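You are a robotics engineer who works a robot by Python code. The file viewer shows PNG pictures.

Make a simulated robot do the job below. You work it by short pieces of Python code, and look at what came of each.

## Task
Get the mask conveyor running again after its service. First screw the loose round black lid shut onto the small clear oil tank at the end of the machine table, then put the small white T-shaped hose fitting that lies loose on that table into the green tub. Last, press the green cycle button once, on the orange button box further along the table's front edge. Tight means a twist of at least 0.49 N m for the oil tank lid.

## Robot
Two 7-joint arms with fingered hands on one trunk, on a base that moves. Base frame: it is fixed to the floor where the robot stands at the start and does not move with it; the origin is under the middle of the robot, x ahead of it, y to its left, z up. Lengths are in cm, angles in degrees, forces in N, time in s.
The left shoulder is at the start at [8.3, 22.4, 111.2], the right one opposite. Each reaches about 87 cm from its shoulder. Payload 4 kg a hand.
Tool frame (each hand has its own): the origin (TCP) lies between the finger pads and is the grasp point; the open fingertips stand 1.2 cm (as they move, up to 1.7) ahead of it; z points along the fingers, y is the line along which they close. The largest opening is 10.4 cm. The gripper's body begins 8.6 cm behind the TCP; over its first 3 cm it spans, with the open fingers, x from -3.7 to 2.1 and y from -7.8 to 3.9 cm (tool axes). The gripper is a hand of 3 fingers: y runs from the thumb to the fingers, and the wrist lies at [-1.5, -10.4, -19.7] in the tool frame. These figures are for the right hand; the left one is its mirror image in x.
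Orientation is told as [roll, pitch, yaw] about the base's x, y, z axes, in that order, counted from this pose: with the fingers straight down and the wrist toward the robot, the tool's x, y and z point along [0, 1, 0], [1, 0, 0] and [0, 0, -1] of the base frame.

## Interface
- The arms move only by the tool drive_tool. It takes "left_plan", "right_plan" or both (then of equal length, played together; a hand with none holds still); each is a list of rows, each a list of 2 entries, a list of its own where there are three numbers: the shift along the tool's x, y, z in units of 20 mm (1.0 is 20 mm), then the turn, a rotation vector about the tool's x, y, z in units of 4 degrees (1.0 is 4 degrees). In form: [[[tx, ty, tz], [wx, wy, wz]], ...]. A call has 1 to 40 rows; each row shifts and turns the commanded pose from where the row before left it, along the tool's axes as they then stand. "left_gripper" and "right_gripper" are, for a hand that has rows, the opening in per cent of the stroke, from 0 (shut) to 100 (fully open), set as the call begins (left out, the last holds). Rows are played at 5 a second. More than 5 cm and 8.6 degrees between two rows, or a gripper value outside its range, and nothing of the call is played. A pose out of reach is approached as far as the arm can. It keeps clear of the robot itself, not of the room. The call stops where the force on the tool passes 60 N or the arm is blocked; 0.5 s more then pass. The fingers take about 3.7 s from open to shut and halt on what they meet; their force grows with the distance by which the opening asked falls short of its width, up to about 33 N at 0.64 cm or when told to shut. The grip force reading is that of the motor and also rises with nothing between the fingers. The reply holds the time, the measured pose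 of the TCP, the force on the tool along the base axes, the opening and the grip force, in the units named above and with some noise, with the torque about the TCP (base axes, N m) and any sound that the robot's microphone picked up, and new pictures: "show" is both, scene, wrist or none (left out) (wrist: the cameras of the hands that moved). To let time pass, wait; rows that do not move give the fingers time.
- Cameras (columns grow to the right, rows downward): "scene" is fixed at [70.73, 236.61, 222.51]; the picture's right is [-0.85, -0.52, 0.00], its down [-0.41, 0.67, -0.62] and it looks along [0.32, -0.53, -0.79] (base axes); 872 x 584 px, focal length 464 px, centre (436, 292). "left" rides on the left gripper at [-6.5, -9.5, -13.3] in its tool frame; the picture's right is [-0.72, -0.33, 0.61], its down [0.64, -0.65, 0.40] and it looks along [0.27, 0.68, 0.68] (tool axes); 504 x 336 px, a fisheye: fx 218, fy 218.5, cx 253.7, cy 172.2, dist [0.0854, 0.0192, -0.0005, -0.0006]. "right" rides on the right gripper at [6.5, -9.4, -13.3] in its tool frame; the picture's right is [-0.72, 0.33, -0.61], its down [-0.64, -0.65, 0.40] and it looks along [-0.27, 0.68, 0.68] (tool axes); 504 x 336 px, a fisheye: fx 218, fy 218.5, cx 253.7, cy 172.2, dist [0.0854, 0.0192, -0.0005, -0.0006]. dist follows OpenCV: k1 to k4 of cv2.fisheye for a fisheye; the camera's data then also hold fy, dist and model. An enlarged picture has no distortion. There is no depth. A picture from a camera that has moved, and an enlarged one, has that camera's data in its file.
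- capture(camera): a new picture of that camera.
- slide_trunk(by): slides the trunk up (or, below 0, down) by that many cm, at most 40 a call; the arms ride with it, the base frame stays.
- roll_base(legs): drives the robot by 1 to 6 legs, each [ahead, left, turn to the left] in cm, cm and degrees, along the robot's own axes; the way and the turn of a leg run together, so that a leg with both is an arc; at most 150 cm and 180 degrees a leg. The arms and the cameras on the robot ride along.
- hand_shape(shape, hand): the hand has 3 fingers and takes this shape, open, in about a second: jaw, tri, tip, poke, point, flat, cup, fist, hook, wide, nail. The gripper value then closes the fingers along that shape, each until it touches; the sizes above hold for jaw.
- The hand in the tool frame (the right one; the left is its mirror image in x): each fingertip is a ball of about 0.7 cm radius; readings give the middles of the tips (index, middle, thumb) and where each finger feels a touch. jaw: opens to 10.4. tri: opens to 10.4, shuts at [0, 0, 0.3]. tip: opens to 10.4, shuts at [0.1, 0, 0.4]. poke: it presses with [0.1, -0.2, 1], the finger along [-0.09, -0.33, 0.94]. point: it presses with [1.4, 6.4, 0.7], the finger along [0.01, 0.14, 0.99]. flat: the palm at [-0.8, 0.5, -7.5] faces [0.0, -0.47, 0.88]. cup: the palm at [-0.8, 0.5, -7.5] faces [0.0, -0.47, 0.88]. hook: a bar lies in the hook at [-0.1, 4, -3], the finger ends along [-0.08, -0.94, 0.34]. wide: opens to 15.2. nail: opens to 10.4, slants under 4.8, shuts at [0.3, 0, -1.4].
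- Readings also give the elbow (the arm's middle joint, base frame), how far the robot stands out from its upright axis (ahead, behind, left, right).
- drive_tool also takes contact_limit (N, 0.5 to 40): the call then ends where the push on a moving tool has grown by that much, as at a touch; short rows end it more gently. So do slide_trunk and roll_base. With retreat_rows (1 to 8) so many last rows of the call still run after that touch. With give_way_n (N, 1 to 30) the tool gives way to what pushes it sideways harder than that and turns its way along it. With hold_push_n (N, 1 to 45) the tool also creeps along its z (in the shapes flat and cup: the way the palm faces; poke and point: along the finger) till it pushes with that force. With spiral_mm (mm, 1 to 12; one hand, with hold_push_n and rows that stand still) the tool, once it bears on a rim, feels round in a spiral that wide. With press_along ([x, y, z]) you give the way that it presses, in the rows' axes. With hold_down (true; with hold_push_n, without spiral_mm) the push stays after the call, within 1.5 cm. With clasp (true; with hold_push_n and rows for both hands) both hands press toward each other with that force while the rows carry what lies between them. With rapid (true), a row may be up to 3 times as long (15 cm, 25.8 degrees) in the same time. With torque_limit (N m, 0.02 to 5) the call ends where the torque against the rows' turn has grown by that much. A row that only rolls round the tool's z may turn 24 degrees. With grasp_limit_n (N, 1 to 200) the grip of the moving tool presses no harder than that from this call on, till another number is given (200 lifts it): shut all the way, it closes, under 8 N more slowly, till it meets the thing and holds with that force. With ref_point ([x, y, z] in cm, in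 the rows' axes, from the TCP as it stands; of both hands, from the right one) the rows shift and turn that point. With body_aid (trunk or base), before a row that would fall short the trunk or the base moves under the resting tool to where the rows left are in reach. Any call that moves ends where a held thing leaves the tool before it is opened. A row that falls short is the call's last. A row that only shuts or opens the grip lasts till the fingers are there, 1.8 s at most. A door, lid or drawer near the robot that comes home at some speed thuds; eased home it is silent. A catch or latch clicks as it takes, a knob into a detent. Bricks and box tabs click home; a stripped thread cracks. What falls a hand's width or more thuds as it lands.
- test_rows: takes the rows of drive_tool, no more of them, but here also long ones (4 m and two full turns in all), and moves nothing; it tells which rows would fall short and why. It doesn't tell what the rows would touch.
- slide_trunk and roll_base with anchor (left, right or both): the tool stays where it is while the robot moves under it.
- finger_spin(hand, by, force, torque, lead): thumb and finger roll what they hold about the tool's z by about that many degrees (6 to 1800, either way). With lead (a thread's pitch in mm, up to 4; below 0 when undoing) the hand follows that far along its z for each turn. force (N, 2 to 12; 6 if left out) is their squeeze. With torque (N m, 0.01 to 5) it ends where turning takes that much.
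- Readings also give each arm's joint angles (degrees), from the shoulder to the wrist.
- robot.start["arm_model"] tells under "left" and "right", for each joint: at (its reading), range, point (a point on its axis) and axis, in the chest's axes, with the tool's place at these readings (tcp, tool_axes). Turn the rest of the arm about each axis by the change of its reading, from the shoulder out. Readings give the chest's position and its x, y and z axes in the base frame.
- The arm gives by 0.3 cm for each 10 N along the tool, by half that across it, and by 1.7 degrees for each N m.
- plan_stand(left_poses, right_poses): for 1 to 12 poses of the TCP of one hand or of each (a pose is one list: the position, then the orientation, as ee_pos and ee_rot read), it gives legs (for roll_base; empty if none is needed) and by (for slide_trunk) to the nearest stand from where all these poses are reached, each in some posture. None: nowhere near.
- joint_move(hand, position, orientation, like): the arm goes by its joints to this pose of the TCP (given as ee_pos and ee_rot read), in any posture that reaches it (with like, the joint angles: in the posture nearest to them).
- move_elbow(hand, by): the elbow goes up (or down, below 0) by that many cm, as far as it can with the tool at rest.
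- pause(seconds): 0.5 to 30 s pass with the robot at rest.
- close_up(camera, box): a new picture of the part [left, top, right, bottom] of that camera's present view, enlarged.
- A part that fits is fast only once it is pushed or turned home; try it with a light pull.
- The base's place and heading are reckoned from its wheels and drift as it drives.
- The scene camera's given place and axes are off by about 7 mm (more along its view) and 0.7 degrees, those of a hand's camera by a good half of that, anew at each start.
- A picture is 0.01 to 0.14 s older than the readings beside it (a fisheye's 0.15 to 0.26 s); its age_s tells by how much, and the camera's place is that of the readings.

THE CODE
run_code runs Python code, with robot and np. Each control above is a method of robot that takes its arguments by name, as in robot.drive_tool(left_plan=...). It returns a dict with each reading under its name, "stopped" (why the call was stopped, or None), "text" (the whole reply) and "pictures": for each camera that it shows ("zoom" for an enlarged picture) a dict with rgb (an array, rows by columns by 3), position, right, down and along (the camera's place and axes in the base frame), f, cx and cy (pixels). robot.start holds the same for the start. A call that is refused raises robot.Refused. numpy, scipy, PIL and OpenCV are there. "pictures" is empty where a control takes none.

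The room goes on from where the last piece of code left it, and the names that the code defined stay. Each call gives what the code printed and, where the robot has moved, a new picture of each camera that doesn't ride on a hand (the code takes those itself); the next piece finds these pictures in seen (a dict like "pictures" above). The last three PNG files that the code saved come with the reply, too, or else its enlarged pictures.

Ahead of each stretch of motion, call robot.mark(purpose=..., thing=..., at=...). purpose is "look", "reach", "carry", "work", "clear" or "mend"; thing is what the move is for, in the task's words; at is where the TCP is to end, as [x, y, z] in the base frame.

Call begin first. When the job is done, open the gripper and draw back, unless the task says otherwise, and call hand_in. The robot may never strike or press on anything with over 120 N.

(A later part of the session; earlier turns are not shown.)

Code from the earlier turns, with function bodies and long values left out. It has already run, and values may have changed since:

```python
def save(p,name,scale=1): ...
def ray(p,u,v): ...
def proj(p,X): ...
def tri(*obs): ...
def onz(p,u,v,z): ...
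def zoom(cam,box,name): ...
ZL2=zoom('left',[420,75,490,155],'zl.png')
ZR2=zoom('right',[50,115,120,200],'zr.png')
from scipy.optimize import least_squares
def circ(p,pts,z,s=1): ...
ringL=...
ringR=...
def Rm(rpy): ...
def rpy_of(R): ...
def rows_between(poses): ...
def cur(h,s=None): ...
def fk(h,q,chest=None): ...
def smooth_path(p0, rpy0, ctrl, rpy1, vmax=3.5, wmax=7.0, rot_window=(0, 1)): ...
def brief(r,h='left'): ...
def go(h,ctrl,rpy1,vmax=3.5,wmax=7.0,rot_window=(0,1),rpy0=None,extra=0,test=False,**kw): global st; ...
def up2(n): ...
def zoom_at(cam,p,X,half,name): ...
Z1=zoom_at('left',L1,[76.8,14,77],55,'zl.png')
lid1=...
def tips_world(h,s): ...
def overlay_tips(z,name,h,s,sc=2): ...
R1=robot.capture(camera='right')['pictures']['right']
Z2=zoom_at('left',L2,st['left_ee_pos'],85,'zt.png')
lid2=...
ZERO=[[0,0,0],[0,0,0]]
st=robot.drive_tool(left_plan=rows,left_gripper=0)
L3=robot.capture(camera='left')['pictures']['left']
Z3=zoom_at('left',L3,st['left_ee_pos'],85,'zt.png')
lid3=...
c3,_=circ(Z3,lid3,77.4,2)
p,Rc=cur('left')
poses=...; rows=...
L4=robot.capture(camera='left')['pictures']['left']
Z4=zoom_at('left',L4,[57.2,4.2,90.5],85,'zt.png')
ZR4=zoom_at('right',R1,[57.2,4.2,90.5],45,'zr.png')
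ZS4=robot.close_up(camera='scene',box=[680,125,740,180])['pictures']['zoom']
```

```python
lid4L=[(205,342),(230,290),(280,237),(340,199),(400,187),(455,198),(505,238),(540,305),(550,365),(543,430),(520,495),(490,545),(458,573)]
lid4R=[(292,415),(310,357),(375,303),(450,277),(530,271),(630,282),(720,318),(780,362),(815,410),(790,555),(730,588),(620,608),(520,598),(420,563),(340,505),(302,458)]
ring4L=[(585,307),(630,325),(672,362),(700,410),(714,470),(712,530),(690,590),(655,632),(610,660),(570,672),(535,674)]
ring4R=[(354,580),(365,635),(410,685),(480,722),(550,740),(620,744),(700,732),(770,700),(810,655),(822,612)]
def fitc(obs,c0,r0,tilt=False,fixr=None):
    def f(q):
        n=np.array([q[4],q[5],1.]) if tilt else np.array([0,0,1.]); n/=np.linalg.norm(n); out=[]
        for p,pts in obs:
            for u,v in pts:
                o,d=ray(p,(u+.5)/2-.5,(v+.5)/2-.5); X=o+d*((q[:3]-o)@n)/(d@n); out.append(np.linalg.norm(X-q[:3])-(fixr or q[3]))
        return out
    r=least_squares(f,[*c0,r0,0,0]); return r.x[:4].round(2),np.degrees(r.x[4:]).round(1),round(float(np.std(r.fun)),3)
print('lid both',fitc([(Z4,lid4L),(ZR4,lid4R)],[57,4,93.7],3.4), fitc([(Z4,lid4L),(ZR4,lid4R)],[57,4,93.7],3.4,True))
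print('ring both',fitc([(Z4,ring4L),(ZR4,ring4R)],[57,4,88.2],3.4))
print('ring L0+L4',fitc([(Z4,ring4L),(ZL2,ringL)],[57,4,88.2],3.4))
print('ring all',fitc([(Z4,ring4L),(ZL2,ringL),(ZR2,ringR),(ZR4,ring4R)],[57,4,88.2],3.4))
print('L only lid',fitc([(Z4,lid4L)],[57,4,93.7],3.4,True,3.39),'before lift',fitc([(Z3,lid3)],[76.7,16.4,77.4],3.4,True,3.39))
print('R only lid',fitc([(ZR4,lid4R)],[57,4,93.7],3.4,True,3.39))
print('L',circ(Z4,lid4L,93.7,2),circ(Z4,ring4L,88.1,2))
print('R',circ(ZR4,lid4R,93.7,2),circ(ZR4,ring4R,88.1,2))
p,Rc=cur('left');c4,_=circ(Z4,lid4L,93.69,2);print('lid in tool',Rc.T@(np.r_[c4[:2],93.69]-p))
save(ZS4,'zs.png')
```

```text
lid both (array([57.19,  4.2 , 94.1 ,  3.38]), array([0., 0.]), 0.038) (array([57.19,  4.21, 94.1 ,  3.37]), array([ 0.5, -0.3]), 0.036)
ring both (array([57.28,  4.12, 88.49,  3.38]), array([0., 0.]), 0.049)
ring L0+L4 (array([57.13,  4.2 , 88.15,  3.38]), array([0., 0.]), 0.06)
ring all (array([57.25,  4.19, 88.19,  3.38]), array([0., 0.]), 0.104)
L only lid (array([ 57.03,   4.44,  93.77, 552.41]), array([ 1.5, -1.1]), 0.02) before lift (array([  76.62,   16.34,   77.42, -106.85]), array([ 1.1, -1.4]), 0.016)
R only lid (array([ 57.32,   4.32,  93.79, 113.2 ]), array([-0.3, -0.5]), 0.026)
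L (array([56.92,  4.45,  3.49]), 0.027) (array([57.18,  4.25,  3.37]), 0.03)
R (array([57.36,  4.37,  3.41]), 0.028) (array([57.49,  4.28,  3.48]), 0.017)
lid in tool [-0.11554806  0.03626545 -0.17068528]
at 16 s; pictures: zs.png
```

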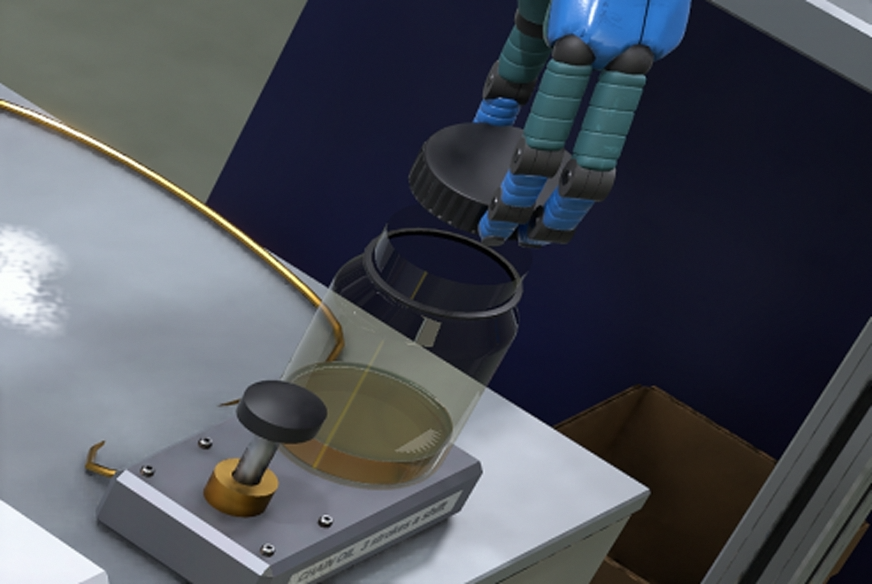

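```python
p,Rc=cur('left')
go('left',[p+[0.09,-0.08,-1],p+[0.09,-0.08,-4.3]],st['left_ee_rot'],vmax=0.45,contact_limit=4)
print(st['text'])
L5=robot.capture(camera='left')['pictures']['left']; st5=st
Z5=zoom_at('left',L5,[57.2,4.2,89],85,'zt.png')
ZR5=zoom_at('right',R1,[57.2,4.2,89],40,'zr.png')
ZS5=robot.close_up(camera='scene',box=[680,125,740,180])['pictures']['zoom'];save(ZS5,'zs.png')
```

```text
15 rows
time_s: 18.9
left_ee_pos: [57.03, 4.44, 90.94]
left_ee_rot: [0.4, -0.2, 108.1]
left_ft_force: [-0.3, 0.9, 0.6]
left_moment: [-0.01, -0.02, 0.02]
left_width: 5.33
left_finger_force: 33.2
left_shape: jaw
left_fingertips: [[-0.6, 3.38, 0.46], [1.05, 3.16, 0.38], [-0.12, -4.1, 0.22]]
left_touch: [[-0.46, 2.91, 0.28], [0.99, 2.78, 0.45], [-0.29, -3.7, 0.27]]
left_joint angles: [110.5, 18.9, -113.0, 66.0, 117.8, -100.7, 163.6]
left_elbow: [39.53, 17.02, 122.55]
right_ee_pos: [53.8, -15.61, 108.92]
right_ee_rot: [0.1, 0.2, 0.0]
right_ft_force: [-0.1, 0.0, -0.4]
right_moment: [-0.03, 0.01, -0.02]
right_width: 10.37
right_finger_force: 0.0
right_shape: jaw
right_fingertips: [[0.62, 5.73, 0.25], [-1.14, 5.92, 0.41], [0.07, -5.83, 0.2]]
right_joint angles: [73.0, 61.2, -35.5, 117.5, -111.0, 102.5, -118.0]
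right_elbow: [32.65, -43.85, 113.81]
left joints allow a turn about the tool's z of: [150.0, -30.0]
trunk travel left (down, up): [-52.3, 41.7]
robot x, y, heading: [-0.36, -0.28, 0.2]
stands out: [68.8, 32.8, 31.5, 51.2]
chest position: [0.31, -0.16, 110.74]
chest axes: [[1.0, 0.0, -0.003], [0.0, 1.0, 0.0011], [0.003, -0.0011, 1.0]]
stopped in row 11 (left hand): the force on the tool changed by as much as was asked; the commanded pose now lies on the row's line, as far along as the tool got
at 19 s; pictures: scene, zt.png, zr.png, zs.png
```

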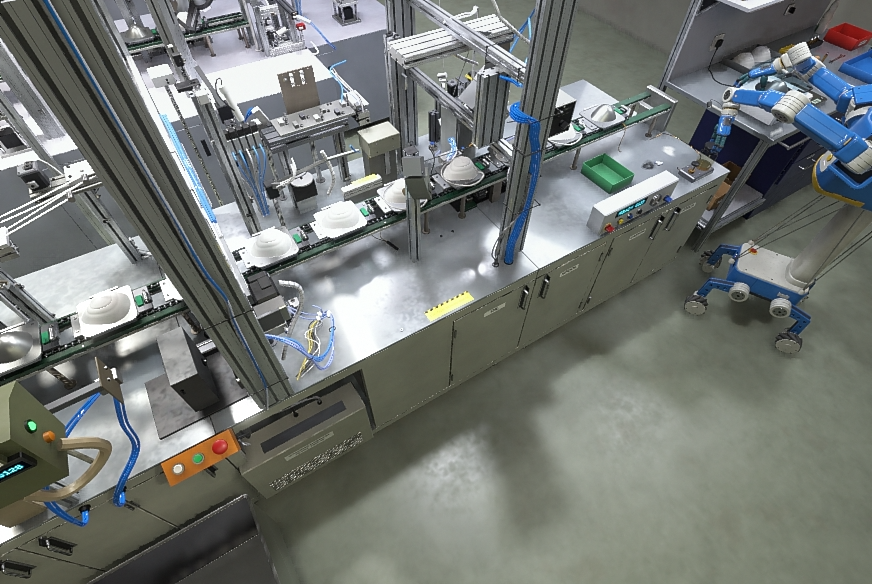

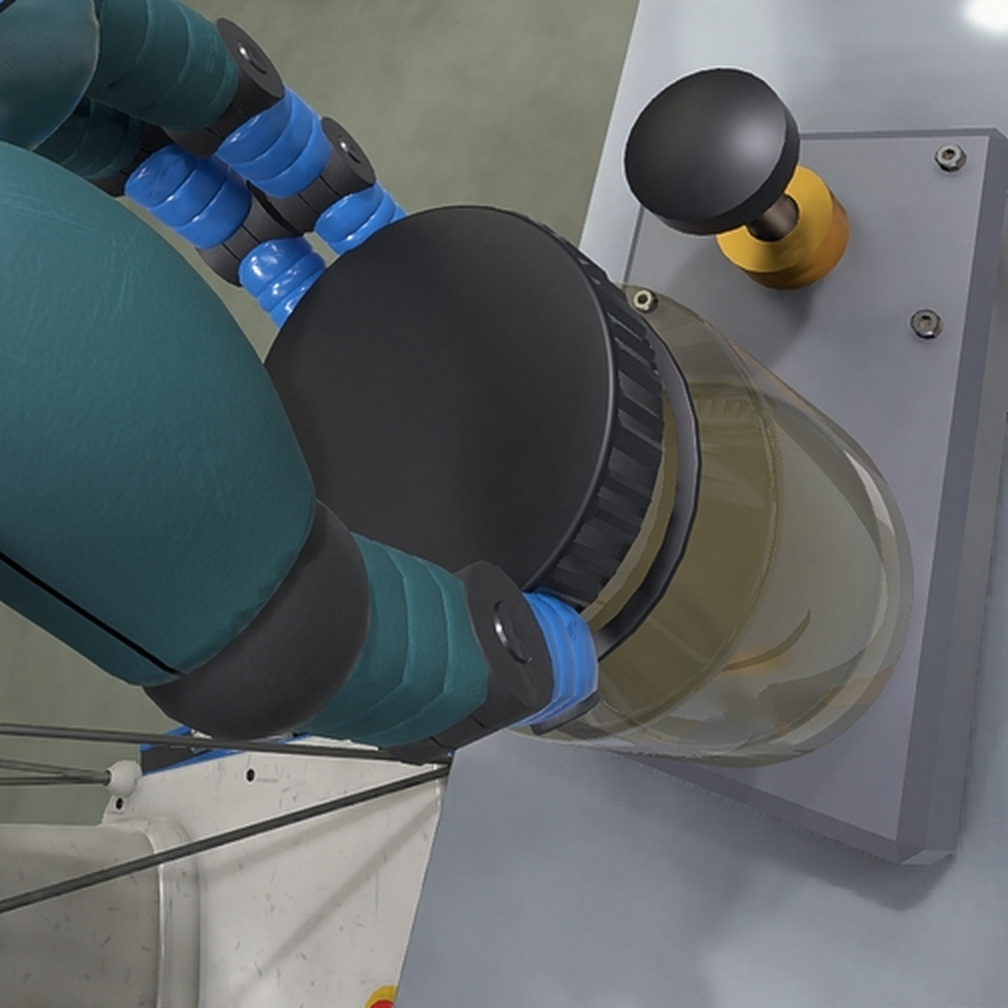

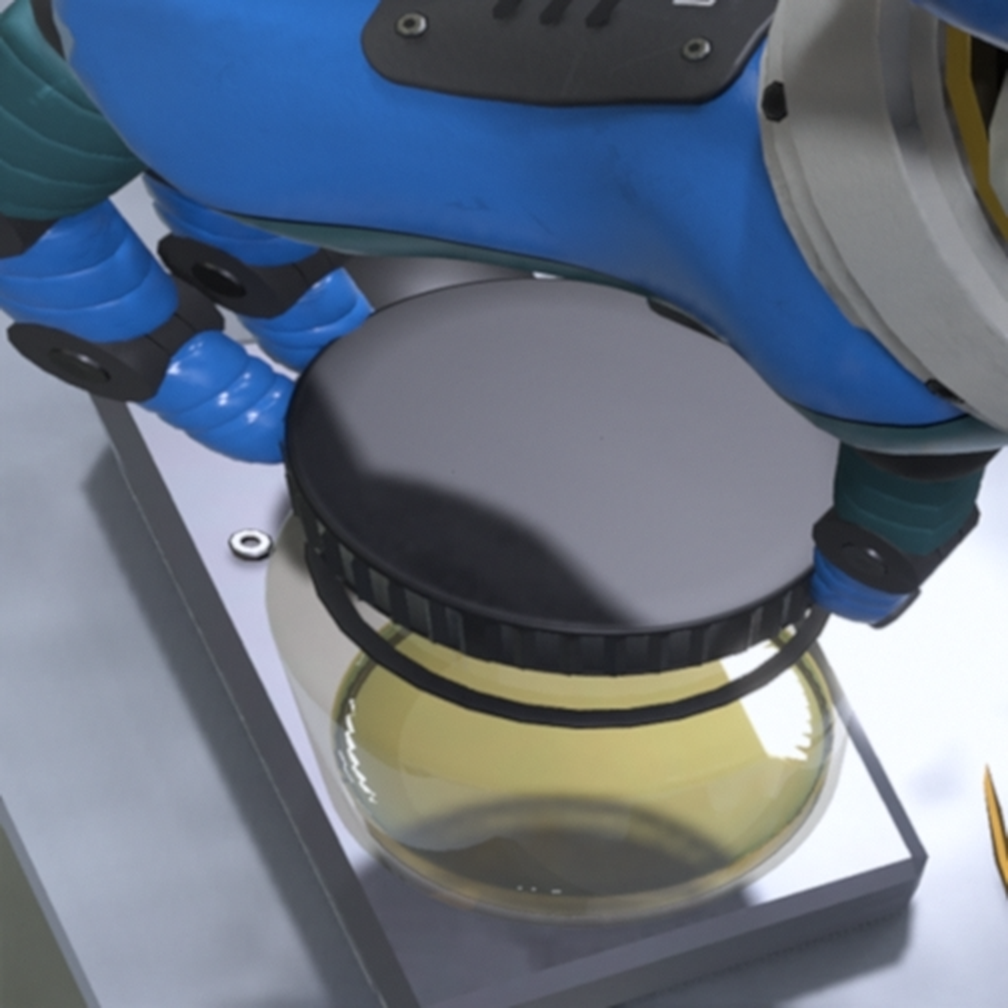

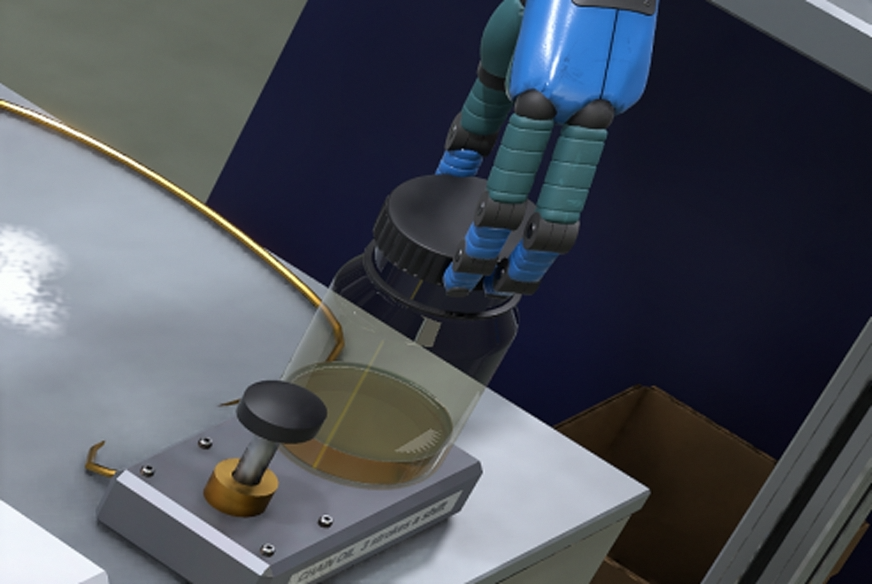

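```python
lid5L=[(265,362),(292,312),(340,258),(400,220),(465,205),(520,214),(570,250),(603,315),(615,385),(608,450),(585,515),(555,565),(526,591)]
lid5R=[(285,440),(305,370),(370,315),(450,286),(540,277),(640,293),(812,572),(740,610),(620,633),(520,624),(420,591),(340,535),(297,485)]
ring5L=[(660,338),(686,385),(700,440),(700,505),(680,570),(647,620),(603,654)]
ring5R=[(306,555),(325,610),(375,662),(450,702),(530,723),(610,726),(700,713),(770,684),(820,638)]
print('lid both',fitc([(Z5,lid5L),(ZR5,lid5R)],[57,4,91.5],3.4), fitc([(Z5,lid5L),(ZR5,lid5R)],[57,4,91.5],3.4,True))
print('ring both',fitc([(Z5,ring5L),(ZR5,ring5R)],[57,4,88.2],3.4))
for zl,zr in [(91.5,88.45),(91.4,88.35)]:
  print('L',circ(Z5,lid5L,zl,2),circ(Z5,ring5L,zr,2),circ(Z4,ring4L,zr,2))
  print('R',circ(ZR5,lid5R,zl,2),circ(ZR5,ring5R,zr,2),circ(ZR4,ring4R,zr,2))
neckL=[(215,415),(270,360),(350,318),(450,295),(520,291),(600,303),(655,332),(682,380)]
for z in [89.3,89.6,89.9]:
    P=np.array([onz(ZL2,(u+.5)/2-.5,(v+.5)/2-.5,z)[:2] for u,v in neckL]); print(z,np.linalg.norm(P-[57.07,4.16],axis=1).round(2))
```

```text
lid both (array([57.48,  4.23, 91.3 ,  3.34]), array([0., 0.]), 0.04) (array([57.47,  4.23, 91.32,  3.36]), array([1.1, 1. ]), 0.032)
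ring both (array([57.27,  4.08, 88.43,  3.41]), array([0., 0.]), 0.031)
L (array([57.59,  4.09,  3.31]), 0.031) (array([57.54,  3.94,  3.15]), 0.019) (array([57.35,  4.13,  3.31]), 0.031)
R (array([57.39,  4.17,  3.32]), 0.037) (array([57.3 ,  4.1 ,  3.45]), 0.013) (array([57.35,  4.14,  3.44]), 0.019)
L (array([57.52,  4.14,  3.33]), 0.029) (array([57.48,  3.98,  3.18]), 0.02) (array([57.3 ,  4.16,  3.33]), 0.031)
R (array([57.43,  4.21,  3.33]), 0.038) (array([57.34,  4.14,  3.46]), 0.013) (array([57.39,  4.18,  3.46]), 0.019)
89.3 [3.25 3.38 3.48 3.45 3.41 3.34 3.25 3.16]
89.6 [3.16 3.19 3.23 3.16 3.14 3.1  3.08 3.08]
89.9 [3.1  3.02 2.99 2.88 2.87 2.88 2.92 3.02]
at 19 s; pictures: none, as the robot has not moved
```

```python
p,Rc=cur('left')
d=np.array([-0.18,-0.12,0])
rows=rows_between([(p,Rc),(p+d/2,Rc),(p+d,Rc)])+[ZERO]*7
st=robot.drive_tool(left_plan=rows,hold_push_n=4)
print(st['text'])
def look_tank():
    global Lx,Zx,ZRx,ZSx
    Lx=robot.capture(camera='left')['pictures']['left']
    Zx=zoom_at('left',Lx,[57.2,4.2,89],85,'zt.png')
    ZRx=zoom_at('right',R1,[57.2,4.2,89],40,'zr.png')
    ZSx=robot.close_up(camera='scene',box=[680,125,740,180])['pictures']['zoom'];save(ZSx,'zs.png')
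look_tank()
```

```text
time_s: 20.8
left_ee_pos: [56.93, 4.32, 90.1]
left_ee_rot: [0.2, -0.2, 108.2]
left_ft_force: [-0.4, 1.0, 4.8]
left_mean force: [0.14, 0.33, 1.64]
left_moment: [0.02, -0.01, 0.05]
left_width: 5.33
left_finger_force: 32.6
left_shape: jaw
left_fingertips: [[-0.6, 3.38, 0.46], [1.04, 3.36, 0.34], [0.05, -4.02, 0.27]]
left_touch: [[-0.53, 3.04, 0.43], [1.0, 2.83, 0.38], [-0.1, -3.71, 0.29]]
left_joint angles: [109.7, 18.4, -113.1, 65.9, 117.4, -100.2, 164.3]
left_elbow: [39.33, 16.74, 122.04]
right_ee_pos: [53.74, -15.6, 108.96]
right_ee_rot: [0.1, 0.1, 0.0]
right_ft_force: [-0.9, 0.4, -0.9]
right_mean force: [0.0, 0.07, -0.1]
right_moment: [0.0, 0.03, 0.01]
right_width: 10.37
right_finger_force: 0.0
right_shape: jaw
right_fingertips: [[0.62, 5.73, 0.25], [-1.14, 5.92, 0.41], [0.07, -5.83, 0.2]]
right_joint angles: [73.0, 61.2, -35.5, 117.5, -111.1, 102.5, -118.0]
right_elbow: [32.65, -43.85, 113.81]
left joints allow a turn about the tool's z of: [150.0, -30.0]
trunk travel left (down, up): [-52.3, 41.7]
robot x, y, heading: [-0.36, -0.28, 0.2]
stands out: [68.6, 32.8, 31.5, 51.2]
chest position: [0.25, -0.12, 110.74]
chest axes: [[1.0, 0.0, -0.0024], [0.0, 1.0, 0.0011], [0.0024, -0.0011, 1.0]]
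at 21 s; pictures: scene, zt.png, zr.png, zs.png
```

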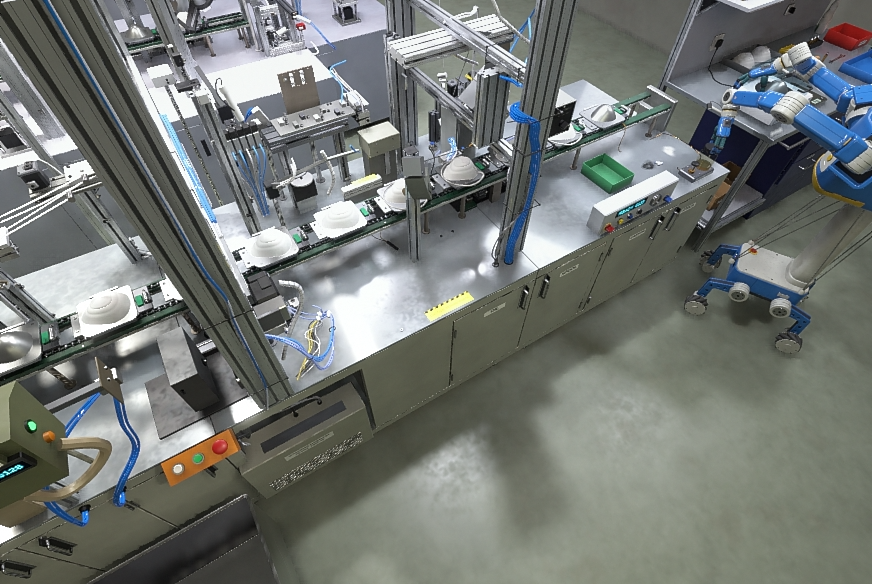

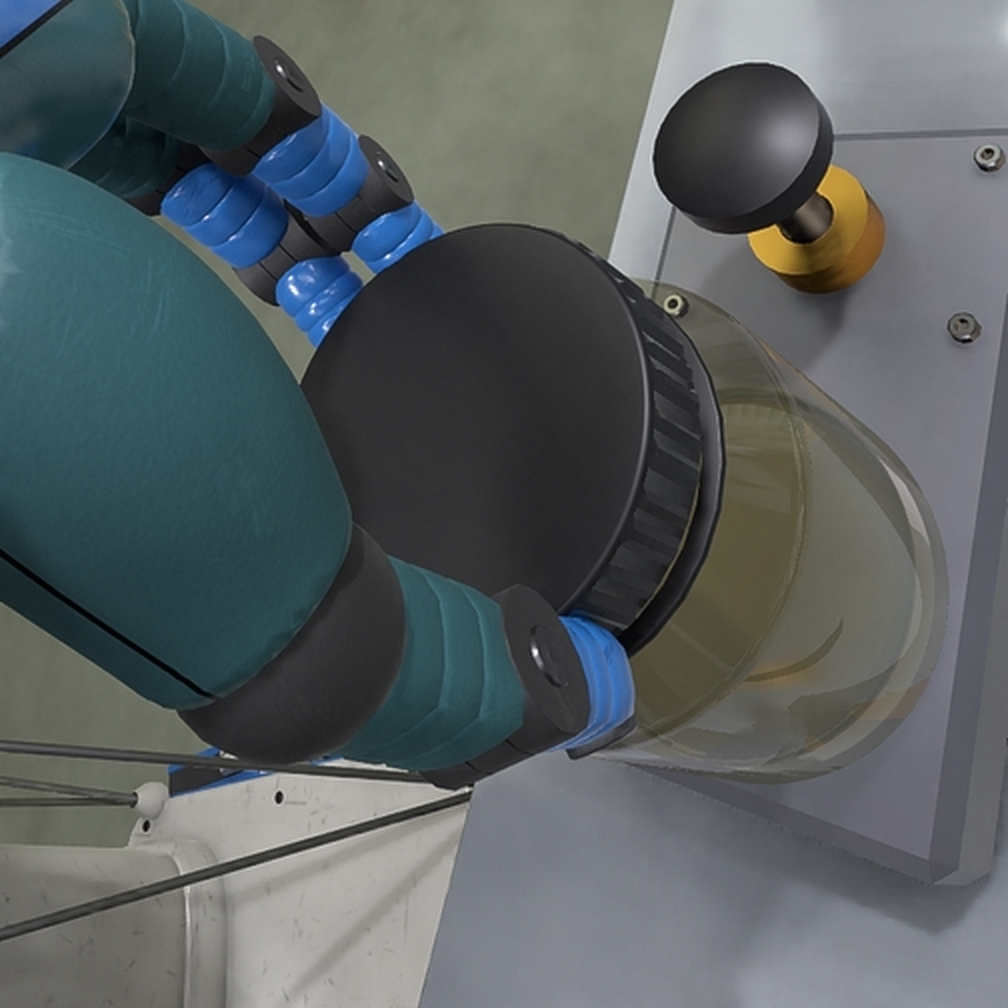

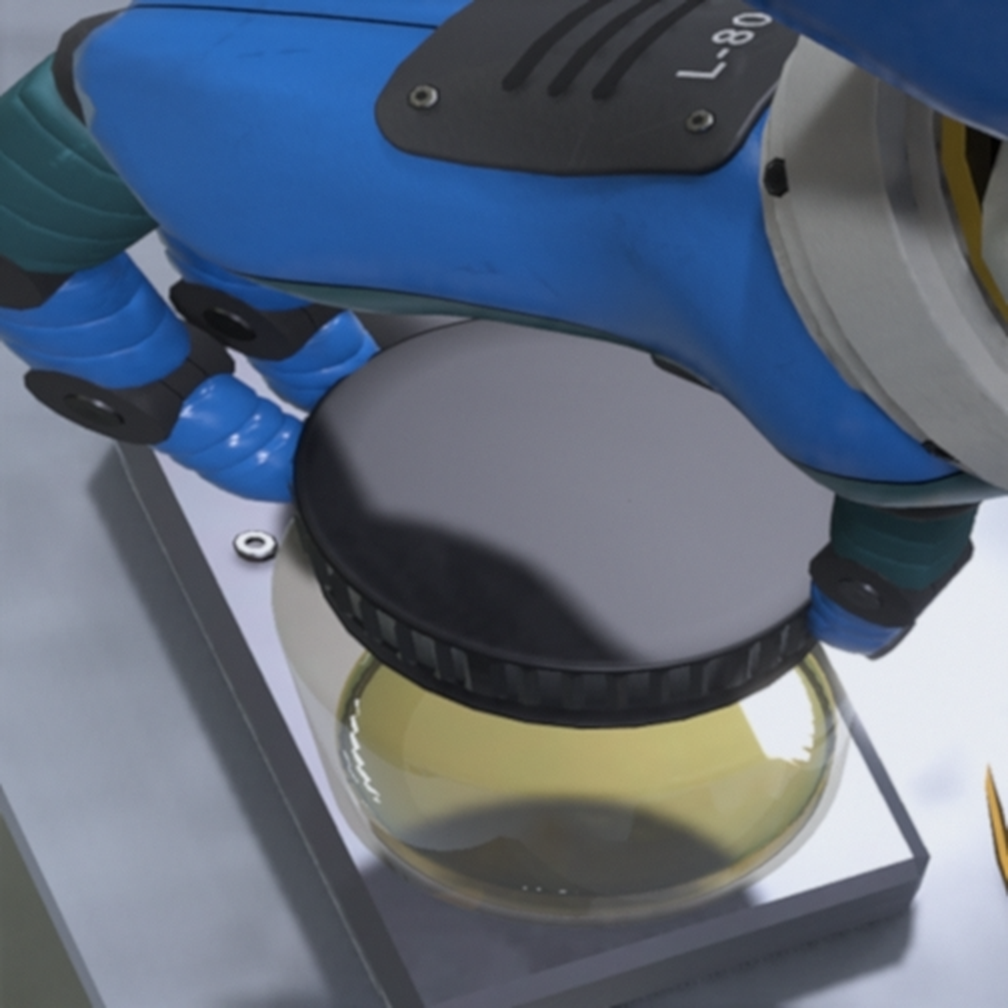

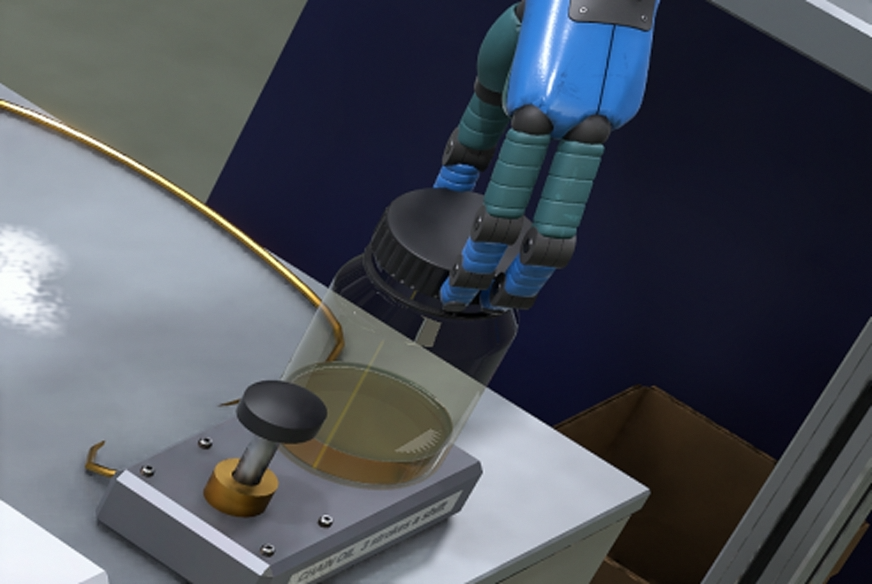

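```python
REF=[-0.15,-0.33,0]
def turn_rows(total,step,ramp=True):
    a=[]; s=0
    pre=[step/3,2*step/3] if ramp else []
    for x in pre: a.append(x); s+=x
    n=int(np.ceil((total-s)/step)); a+=[(total-s)/n]*n
    return [[[0,0,0],[0,0,x/4]] for x in a]
for step in (9,12,15):
    rows=turn_rows(335,step); print(step,len(rows),robot.test_rows(left_plan=rows)['text'])
```

```text
9 39 every row is in reach
left fingertips at the last pose, as now bent (base frame): [[55.1, 7.2, 89.5], [53.9, 5.9, 89.5], [59.7, 1.3, 89.6]]
12 29 every row is in reach
left fingertips at the last pose, as now bent (base frame): [[55.0, 7.2, 89.5], [53.9, 5.9, 89.5], [59.7, 1.3, 89.6]]
15 24 every row is in reach
left fingertips at the last pose, as now bent (base frame): [[55.1, 7.2, 89.5], [53.9, 5.9, 89.5], [59.7, 1.3, 89.6]]
at 21 s; pictures: scene
```

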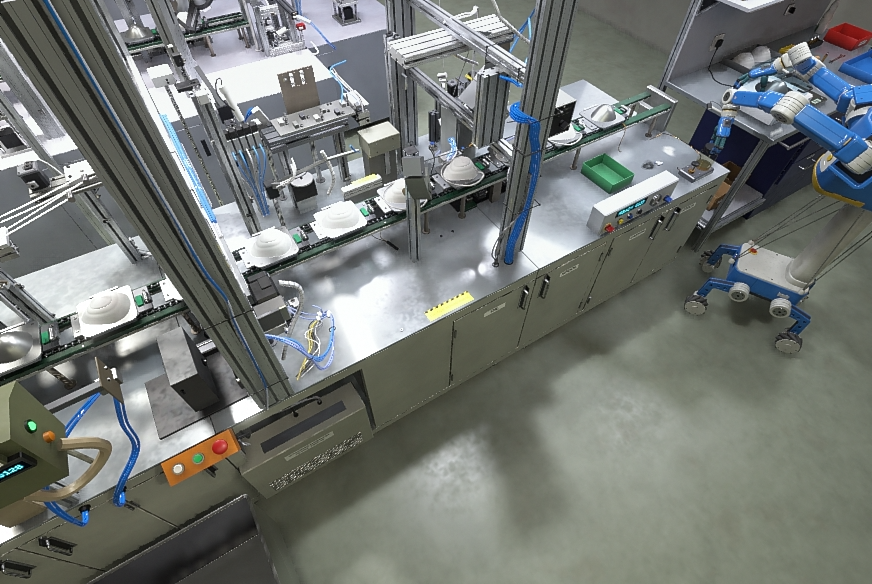

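```python
robot.mark(purpose="work",thing="oil tank lid",at=[57.2,4.2,89.7])
st6=st
st=robot.drive_tool(left_plan=turn_rows(180,8.4),hold_push_n=4,torque_limit=0.5,ref_point=REF)
print(st['text']); look_tank()
```

```text
time_s: 26.0
left_ee_pos: [57.32, 3.71, 89.97]
left_ee_rot: [-0.1, -0.1, -72.2]
left_ft_force: [-0.6, -0.5, 3.0]
left_moment: [-0.1, -0.01, 0.1]
left_width: 5.26
left_finger_force: 33.0
left_shape: jaw
left_fingertips: [[-0.59, 3.28, 0.46], [1.14, 3.24, 0.41], [-0.12, -4.16, 0.33]]
left_touch: [[-0.45, 2.99, 0.37], [1.03, 2.83, 0.39], [-0.23, -3.7, 0.3]]
left_joint angles: [94.0, 55.3, -96.4, 96.6, 118.3, -36.3, -25.9]
left_elbow: [36.07, 38.13, 120.1]
right_ee_pos: [53.93, -15.56, 108.93]
right_ee_rot: [0.1, 0.1, 0.0]
right_ft_force: [-0.4, -0.7, 0.7]
right_moment: [0.04, -0.02, 0.02]
right_width: 10.37
right_finger_force: 0.1
right_shape: jaw
right_fingertips: [[0.62, 5.73, 0.25], [-1.14, 5.92, 0.41], [0.07, -5.83, 0.2]]
right_joint angles: [73.0, 61.2, -35.5, 117.5, -111.0, 102.5, -118.0]
right_elbow: [32.65, -43.85, 113.81]
left joints allow a turn about the tool's z of: [140.0, -10.0]
trunk travel left (down, up): [-52.3, 41.7]
robot x, y, heading: [-0.36, -0.28, 0.2]
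stands out: [62.0, 32.8, 45.8, 51.1]
chest position: [0.31, -0.1, 110.86]
chest axes: [[1.0, 0.0, -0.0027], [0.0, 1.0, 0.0004], [0.0027, -0.0004, 1.0]]
at 26 s; pictures: scene, zt.png, zr.png, zs.png
```

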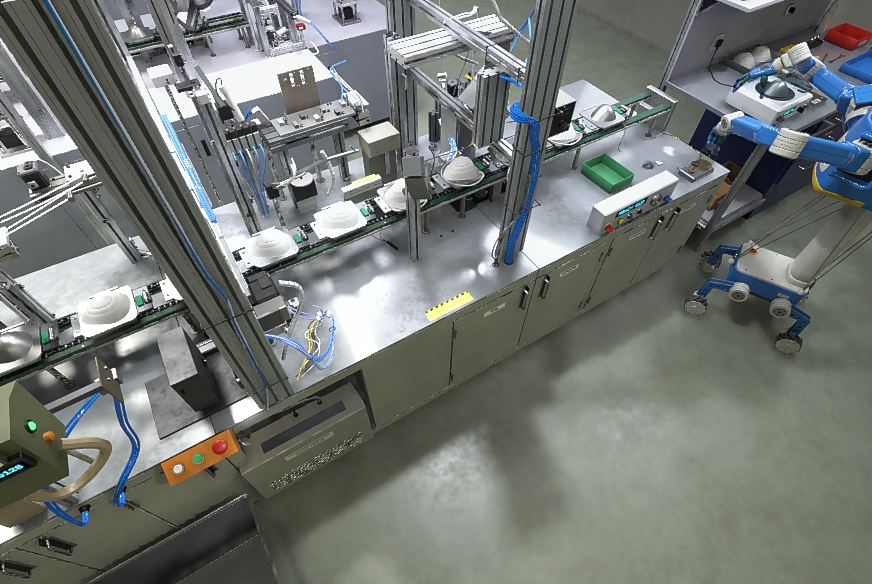

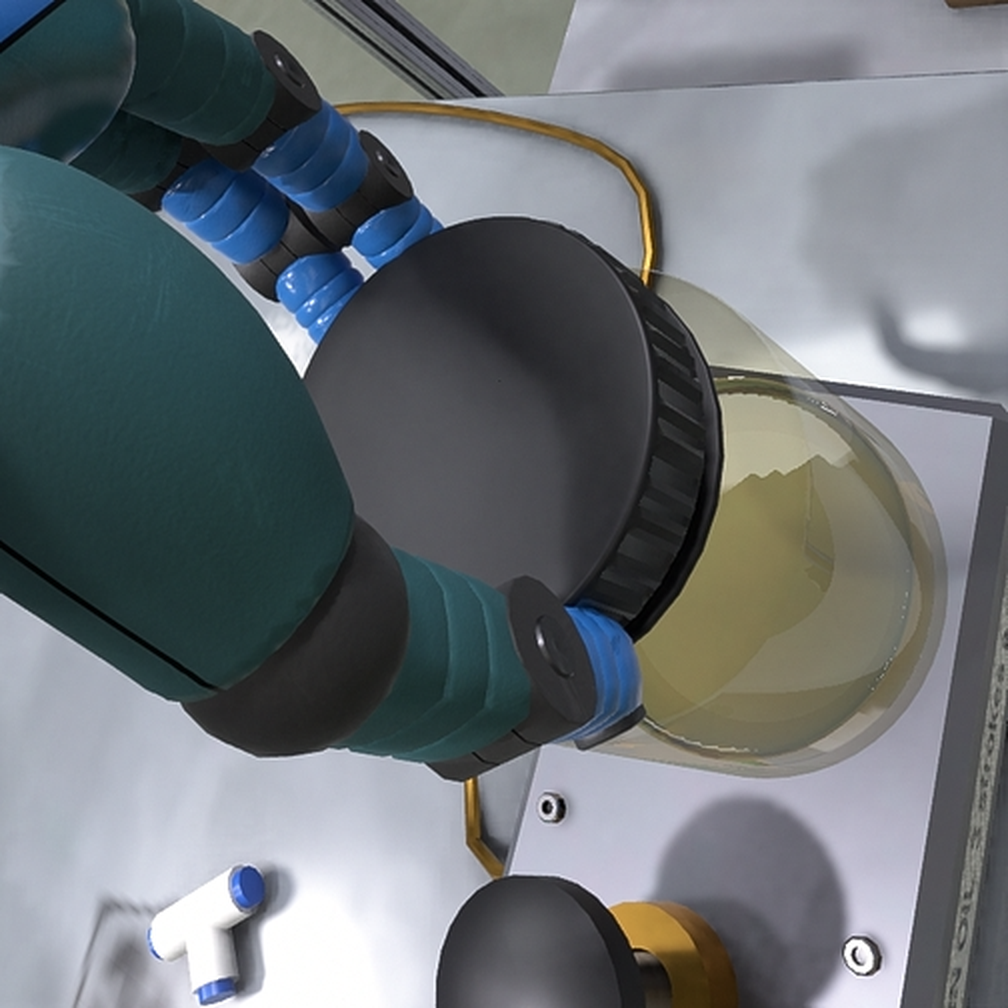

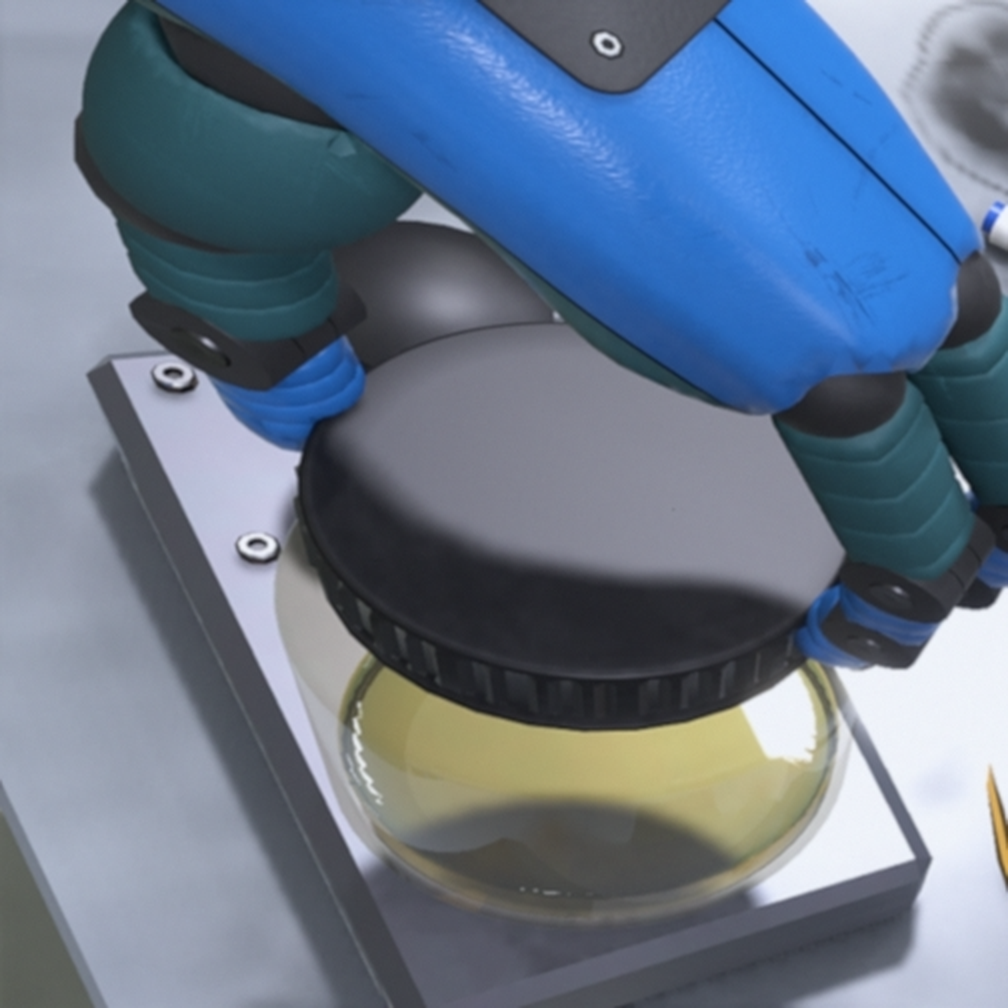

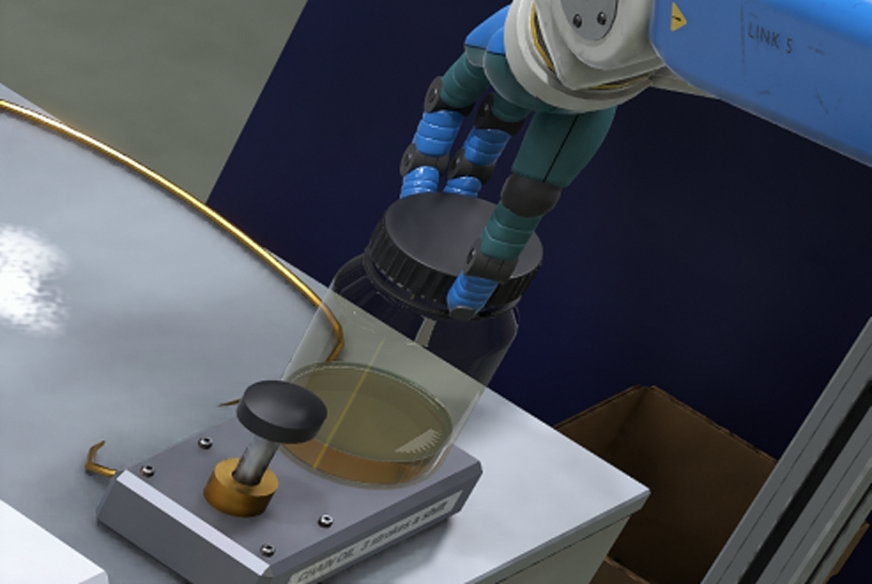

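```python
st7=st; Z7=Zx; L7=Lx
rows=turn_rows(148,6); t=robot.test_rows(left_plan=rows)['text']; print(t)
if 'every row' in t:
    st=robot.drive_tool(left_plan=rows,hold_push_n=4,torque_limit=0.55,ref_point=REF)
    print(st['text']); look_tank()
```

```text
every row is in reach
left fingertips at the last pose, as now bent (base frame): [[55.3, 6.3, 89.3], [54.3, 4.9, 89.3], [60.6, 1.2, 89.4]]
time_s: 30.0
left_ee_pos: [56.95, 3.76, 89.77]
left_ee_rot: [0.1, -0.1, -154.8]
left_ft_force: [-1.4, 0.8, 1.9]
left_moment: [-0.07, 0.09, 0.55]
left_width: 5.2
left_finger_force: 32.5
left_shape: jaw
left_fingertips: [[-0.59, 3.46, 0.35], [1.14, 3.24, 0.41], [-0.41, -4.14, 0.27]]
left_touch: [[-0.52, 2.93, 0.41], [1.06, 2.73, 0.38], [-0.36, -3.72, 0.33]]
left_joint angles: [85.6, 28.5, -76.9, 53.8, 126.3, -100.2, -111.4]
left_elbow: [40.84, 25.63, 111.95]
right_ee_pos: [53.81, -15.43, 109.04]
right_ee_rot: [0.1, 0.1, 0.0]
right_ft_force: [-0.2, 0.4, 0.1]
right_moment: [-0.01, 0.01, 0.02]
right_width: 10.37
right_finger_force: 0.1
right_shape: jaw
right_fingertips: [[0.62, 5.73, 0.25], [-1.14, 5.92, 0.41], [0.07, -5.83, 0.2]]
right_joint angles: [73.0, 61.2, -35.5, 117.5, -111.0, 102.5, -118.0]
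right_elbow: [32.72, -43.59, 114.0]
left joints allow a turn about the tool's z of: [60.0, -100.0]
trunk travel left (down, up): [-52.3, 41.7]
robot x, y, heading: [-0.36, -0.27, 0.2]
stands out: [73.5, 32.8, 32.8, 51.1]
chest position: [0.26, -0.08, 110.86]
chest axes: [[1.0, 0.0, -0.0022], [0.0, 1.0, 0.0002], [0.0022, -0.0002, 1.0]]
stopped in row 16 (left hand): the torque grew by the amount asked; the commanded pose is now the measured one
at 30 s; pictures: scene, zt.png, zr.png, zs.png
```

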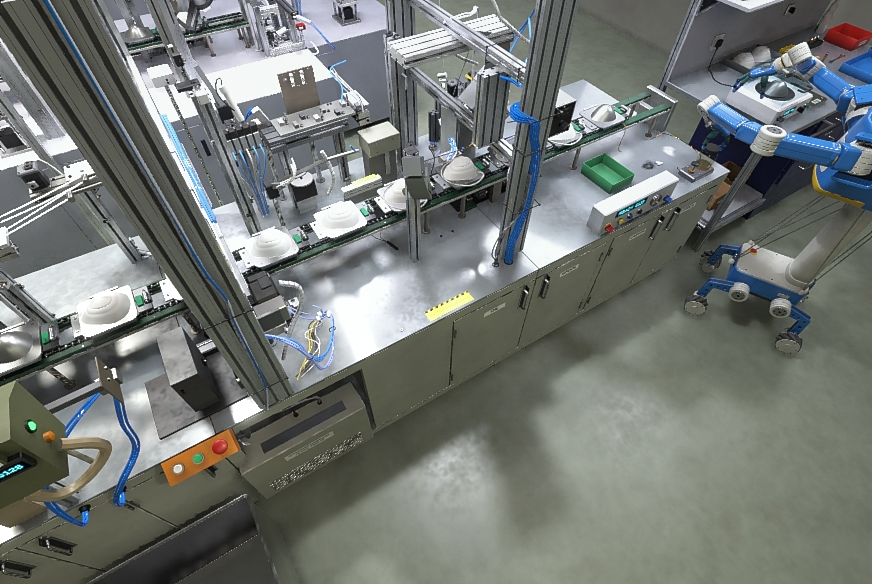

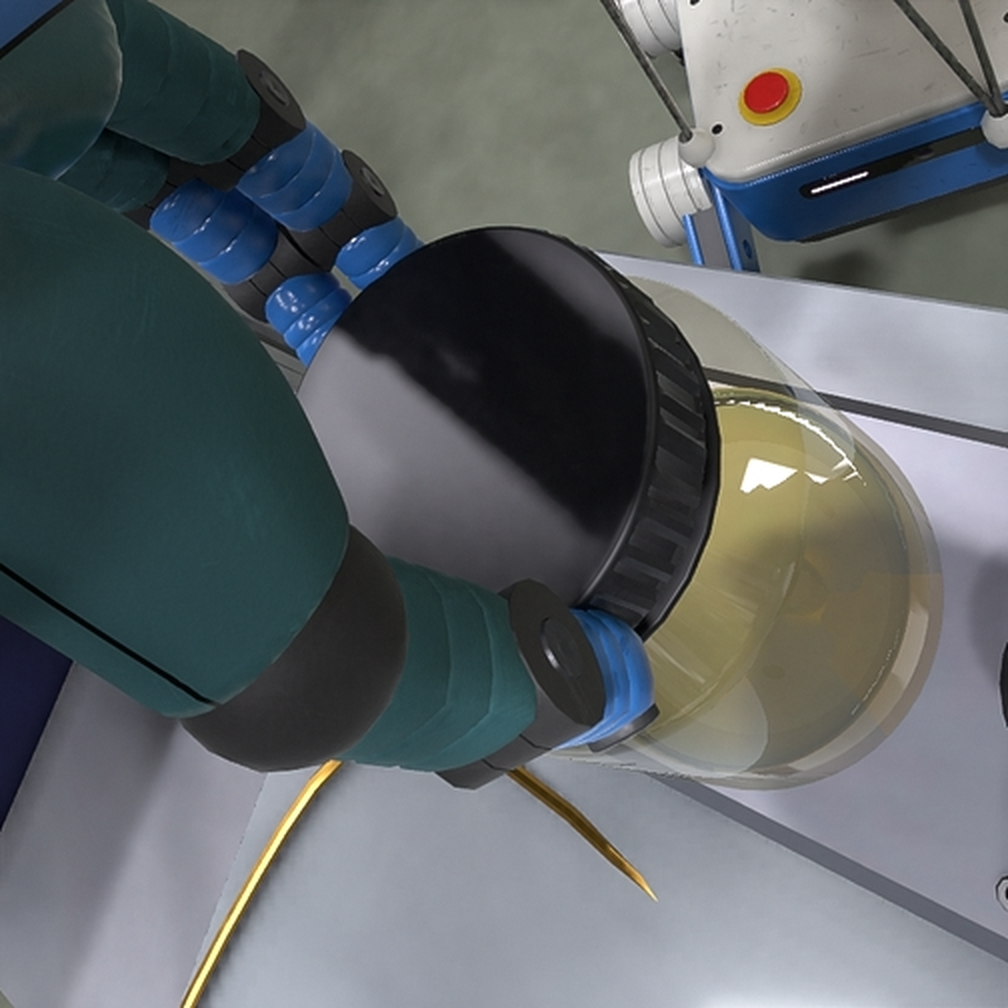

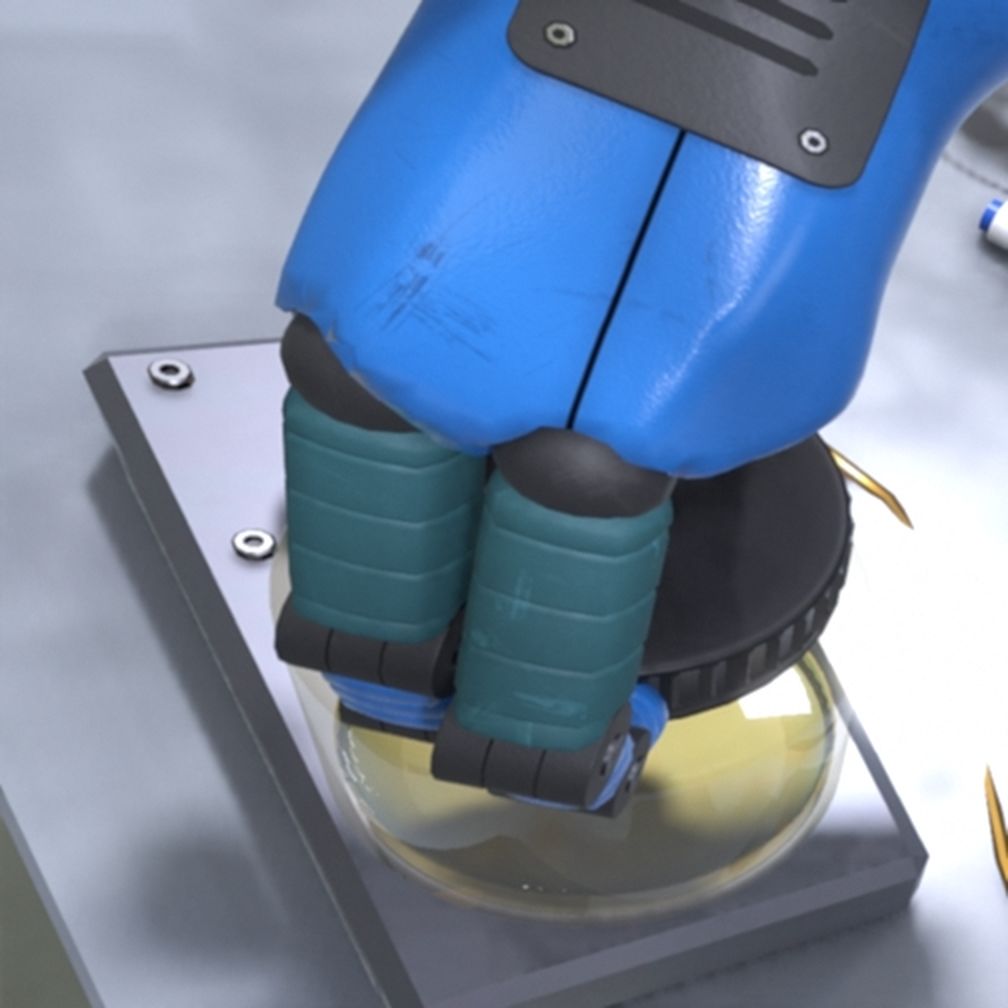

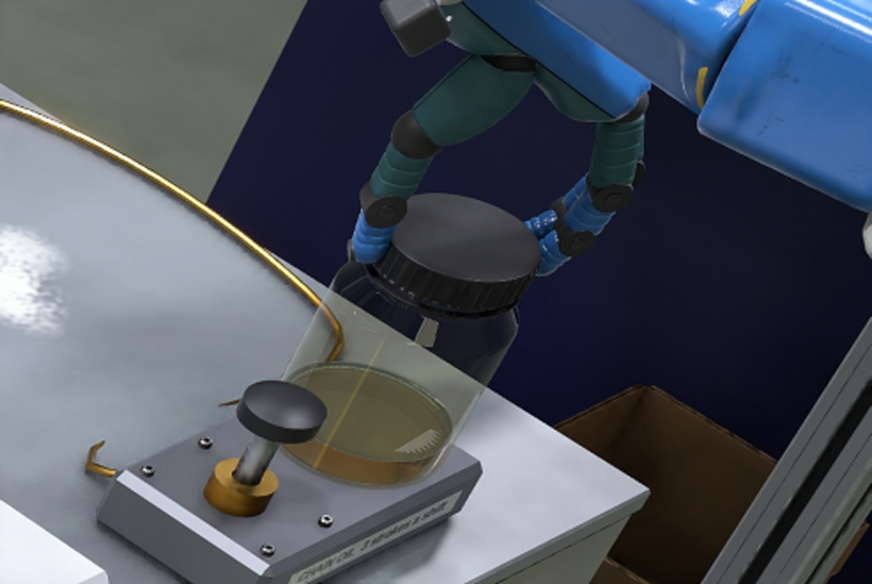

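```python
st8=st; Z8=Zx; L8=Lx
st=robot.drive_tool(left_plan=[[[0,0,0],[0,0,1.5/4]]]*8,hold_push_n=4,torque_limit=0.2,ref_point=REF)
print(st['text']); look_tank()
```

```text
time_s: 31.0
left_ee_pos: [56.85, 3.63, 89.77]
left_ee_rot: [-0.1, -0.2, -155.7]
left_ft_force: [-2.6, 1.1, 0.8]
left_moment: [-0.04, 0.05, 0.62]
left_width: 5.23
left_finger_force: 32.8
left_shape: jaw
left_fingertips: [[-0.59, 3.46, 0.35], [1.14, 3.24, 0.41], [-0.17, -4.1, 0.29]]
left_touch: [[-0.45, 2.96, 0.4], [1.01, 2.81, 0.42], [-0.22, -3.73, 0.3]]
left_joint angles: [85.5, 28.3, -76.6, 53.5, 126.0, -100.9, -112.0]
left_elbow: [40.86, 25.55, 111.75]
right_ee_pos: [53.82, -15.44, 109.03]
right_ee_rot: [0.1, 0.1, 0.0]
right_ft_force: [-0.3, 0.5, 1.0]
right_moment: [0.0, 0.01, 0.01]
right_width: 10.37
right_finger_force: 0.0
right_shape: jaw
right_fingertips: [[0.62, 5.73, 0.25], [-1.14, 5.92, 0.41], [0.07, -5.83, 0.2]]
right_joint angles: [73.0, 61.2, -35.5, 117.5, -111.0, 102.5, -118.0]
right_elbow: [32.72, -43.59, 114.0]
left joints allow a turn about the tool's z of: [60.0, -270.0]
trunk travel left (down, up): [-52.3, 41.7]
robot x, y, heading: [-0.36, -0.28, 0.2]
stands out: [73.5, 32.8, 32.7, 51.1]
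chest position: [0.26, -0.08, 110.86]
chest axes: [[1.0, 0.0, -0.0022], [0.0, 1.0, 0.0001], [0.0022, -0.0001, 1.0]]
stopped in row 3 (left hand): the torque grew by the amount asked; the commanded pose is now the measured one
at 31 s; pictures: scene, zt.png, zr.png, zs.png
```

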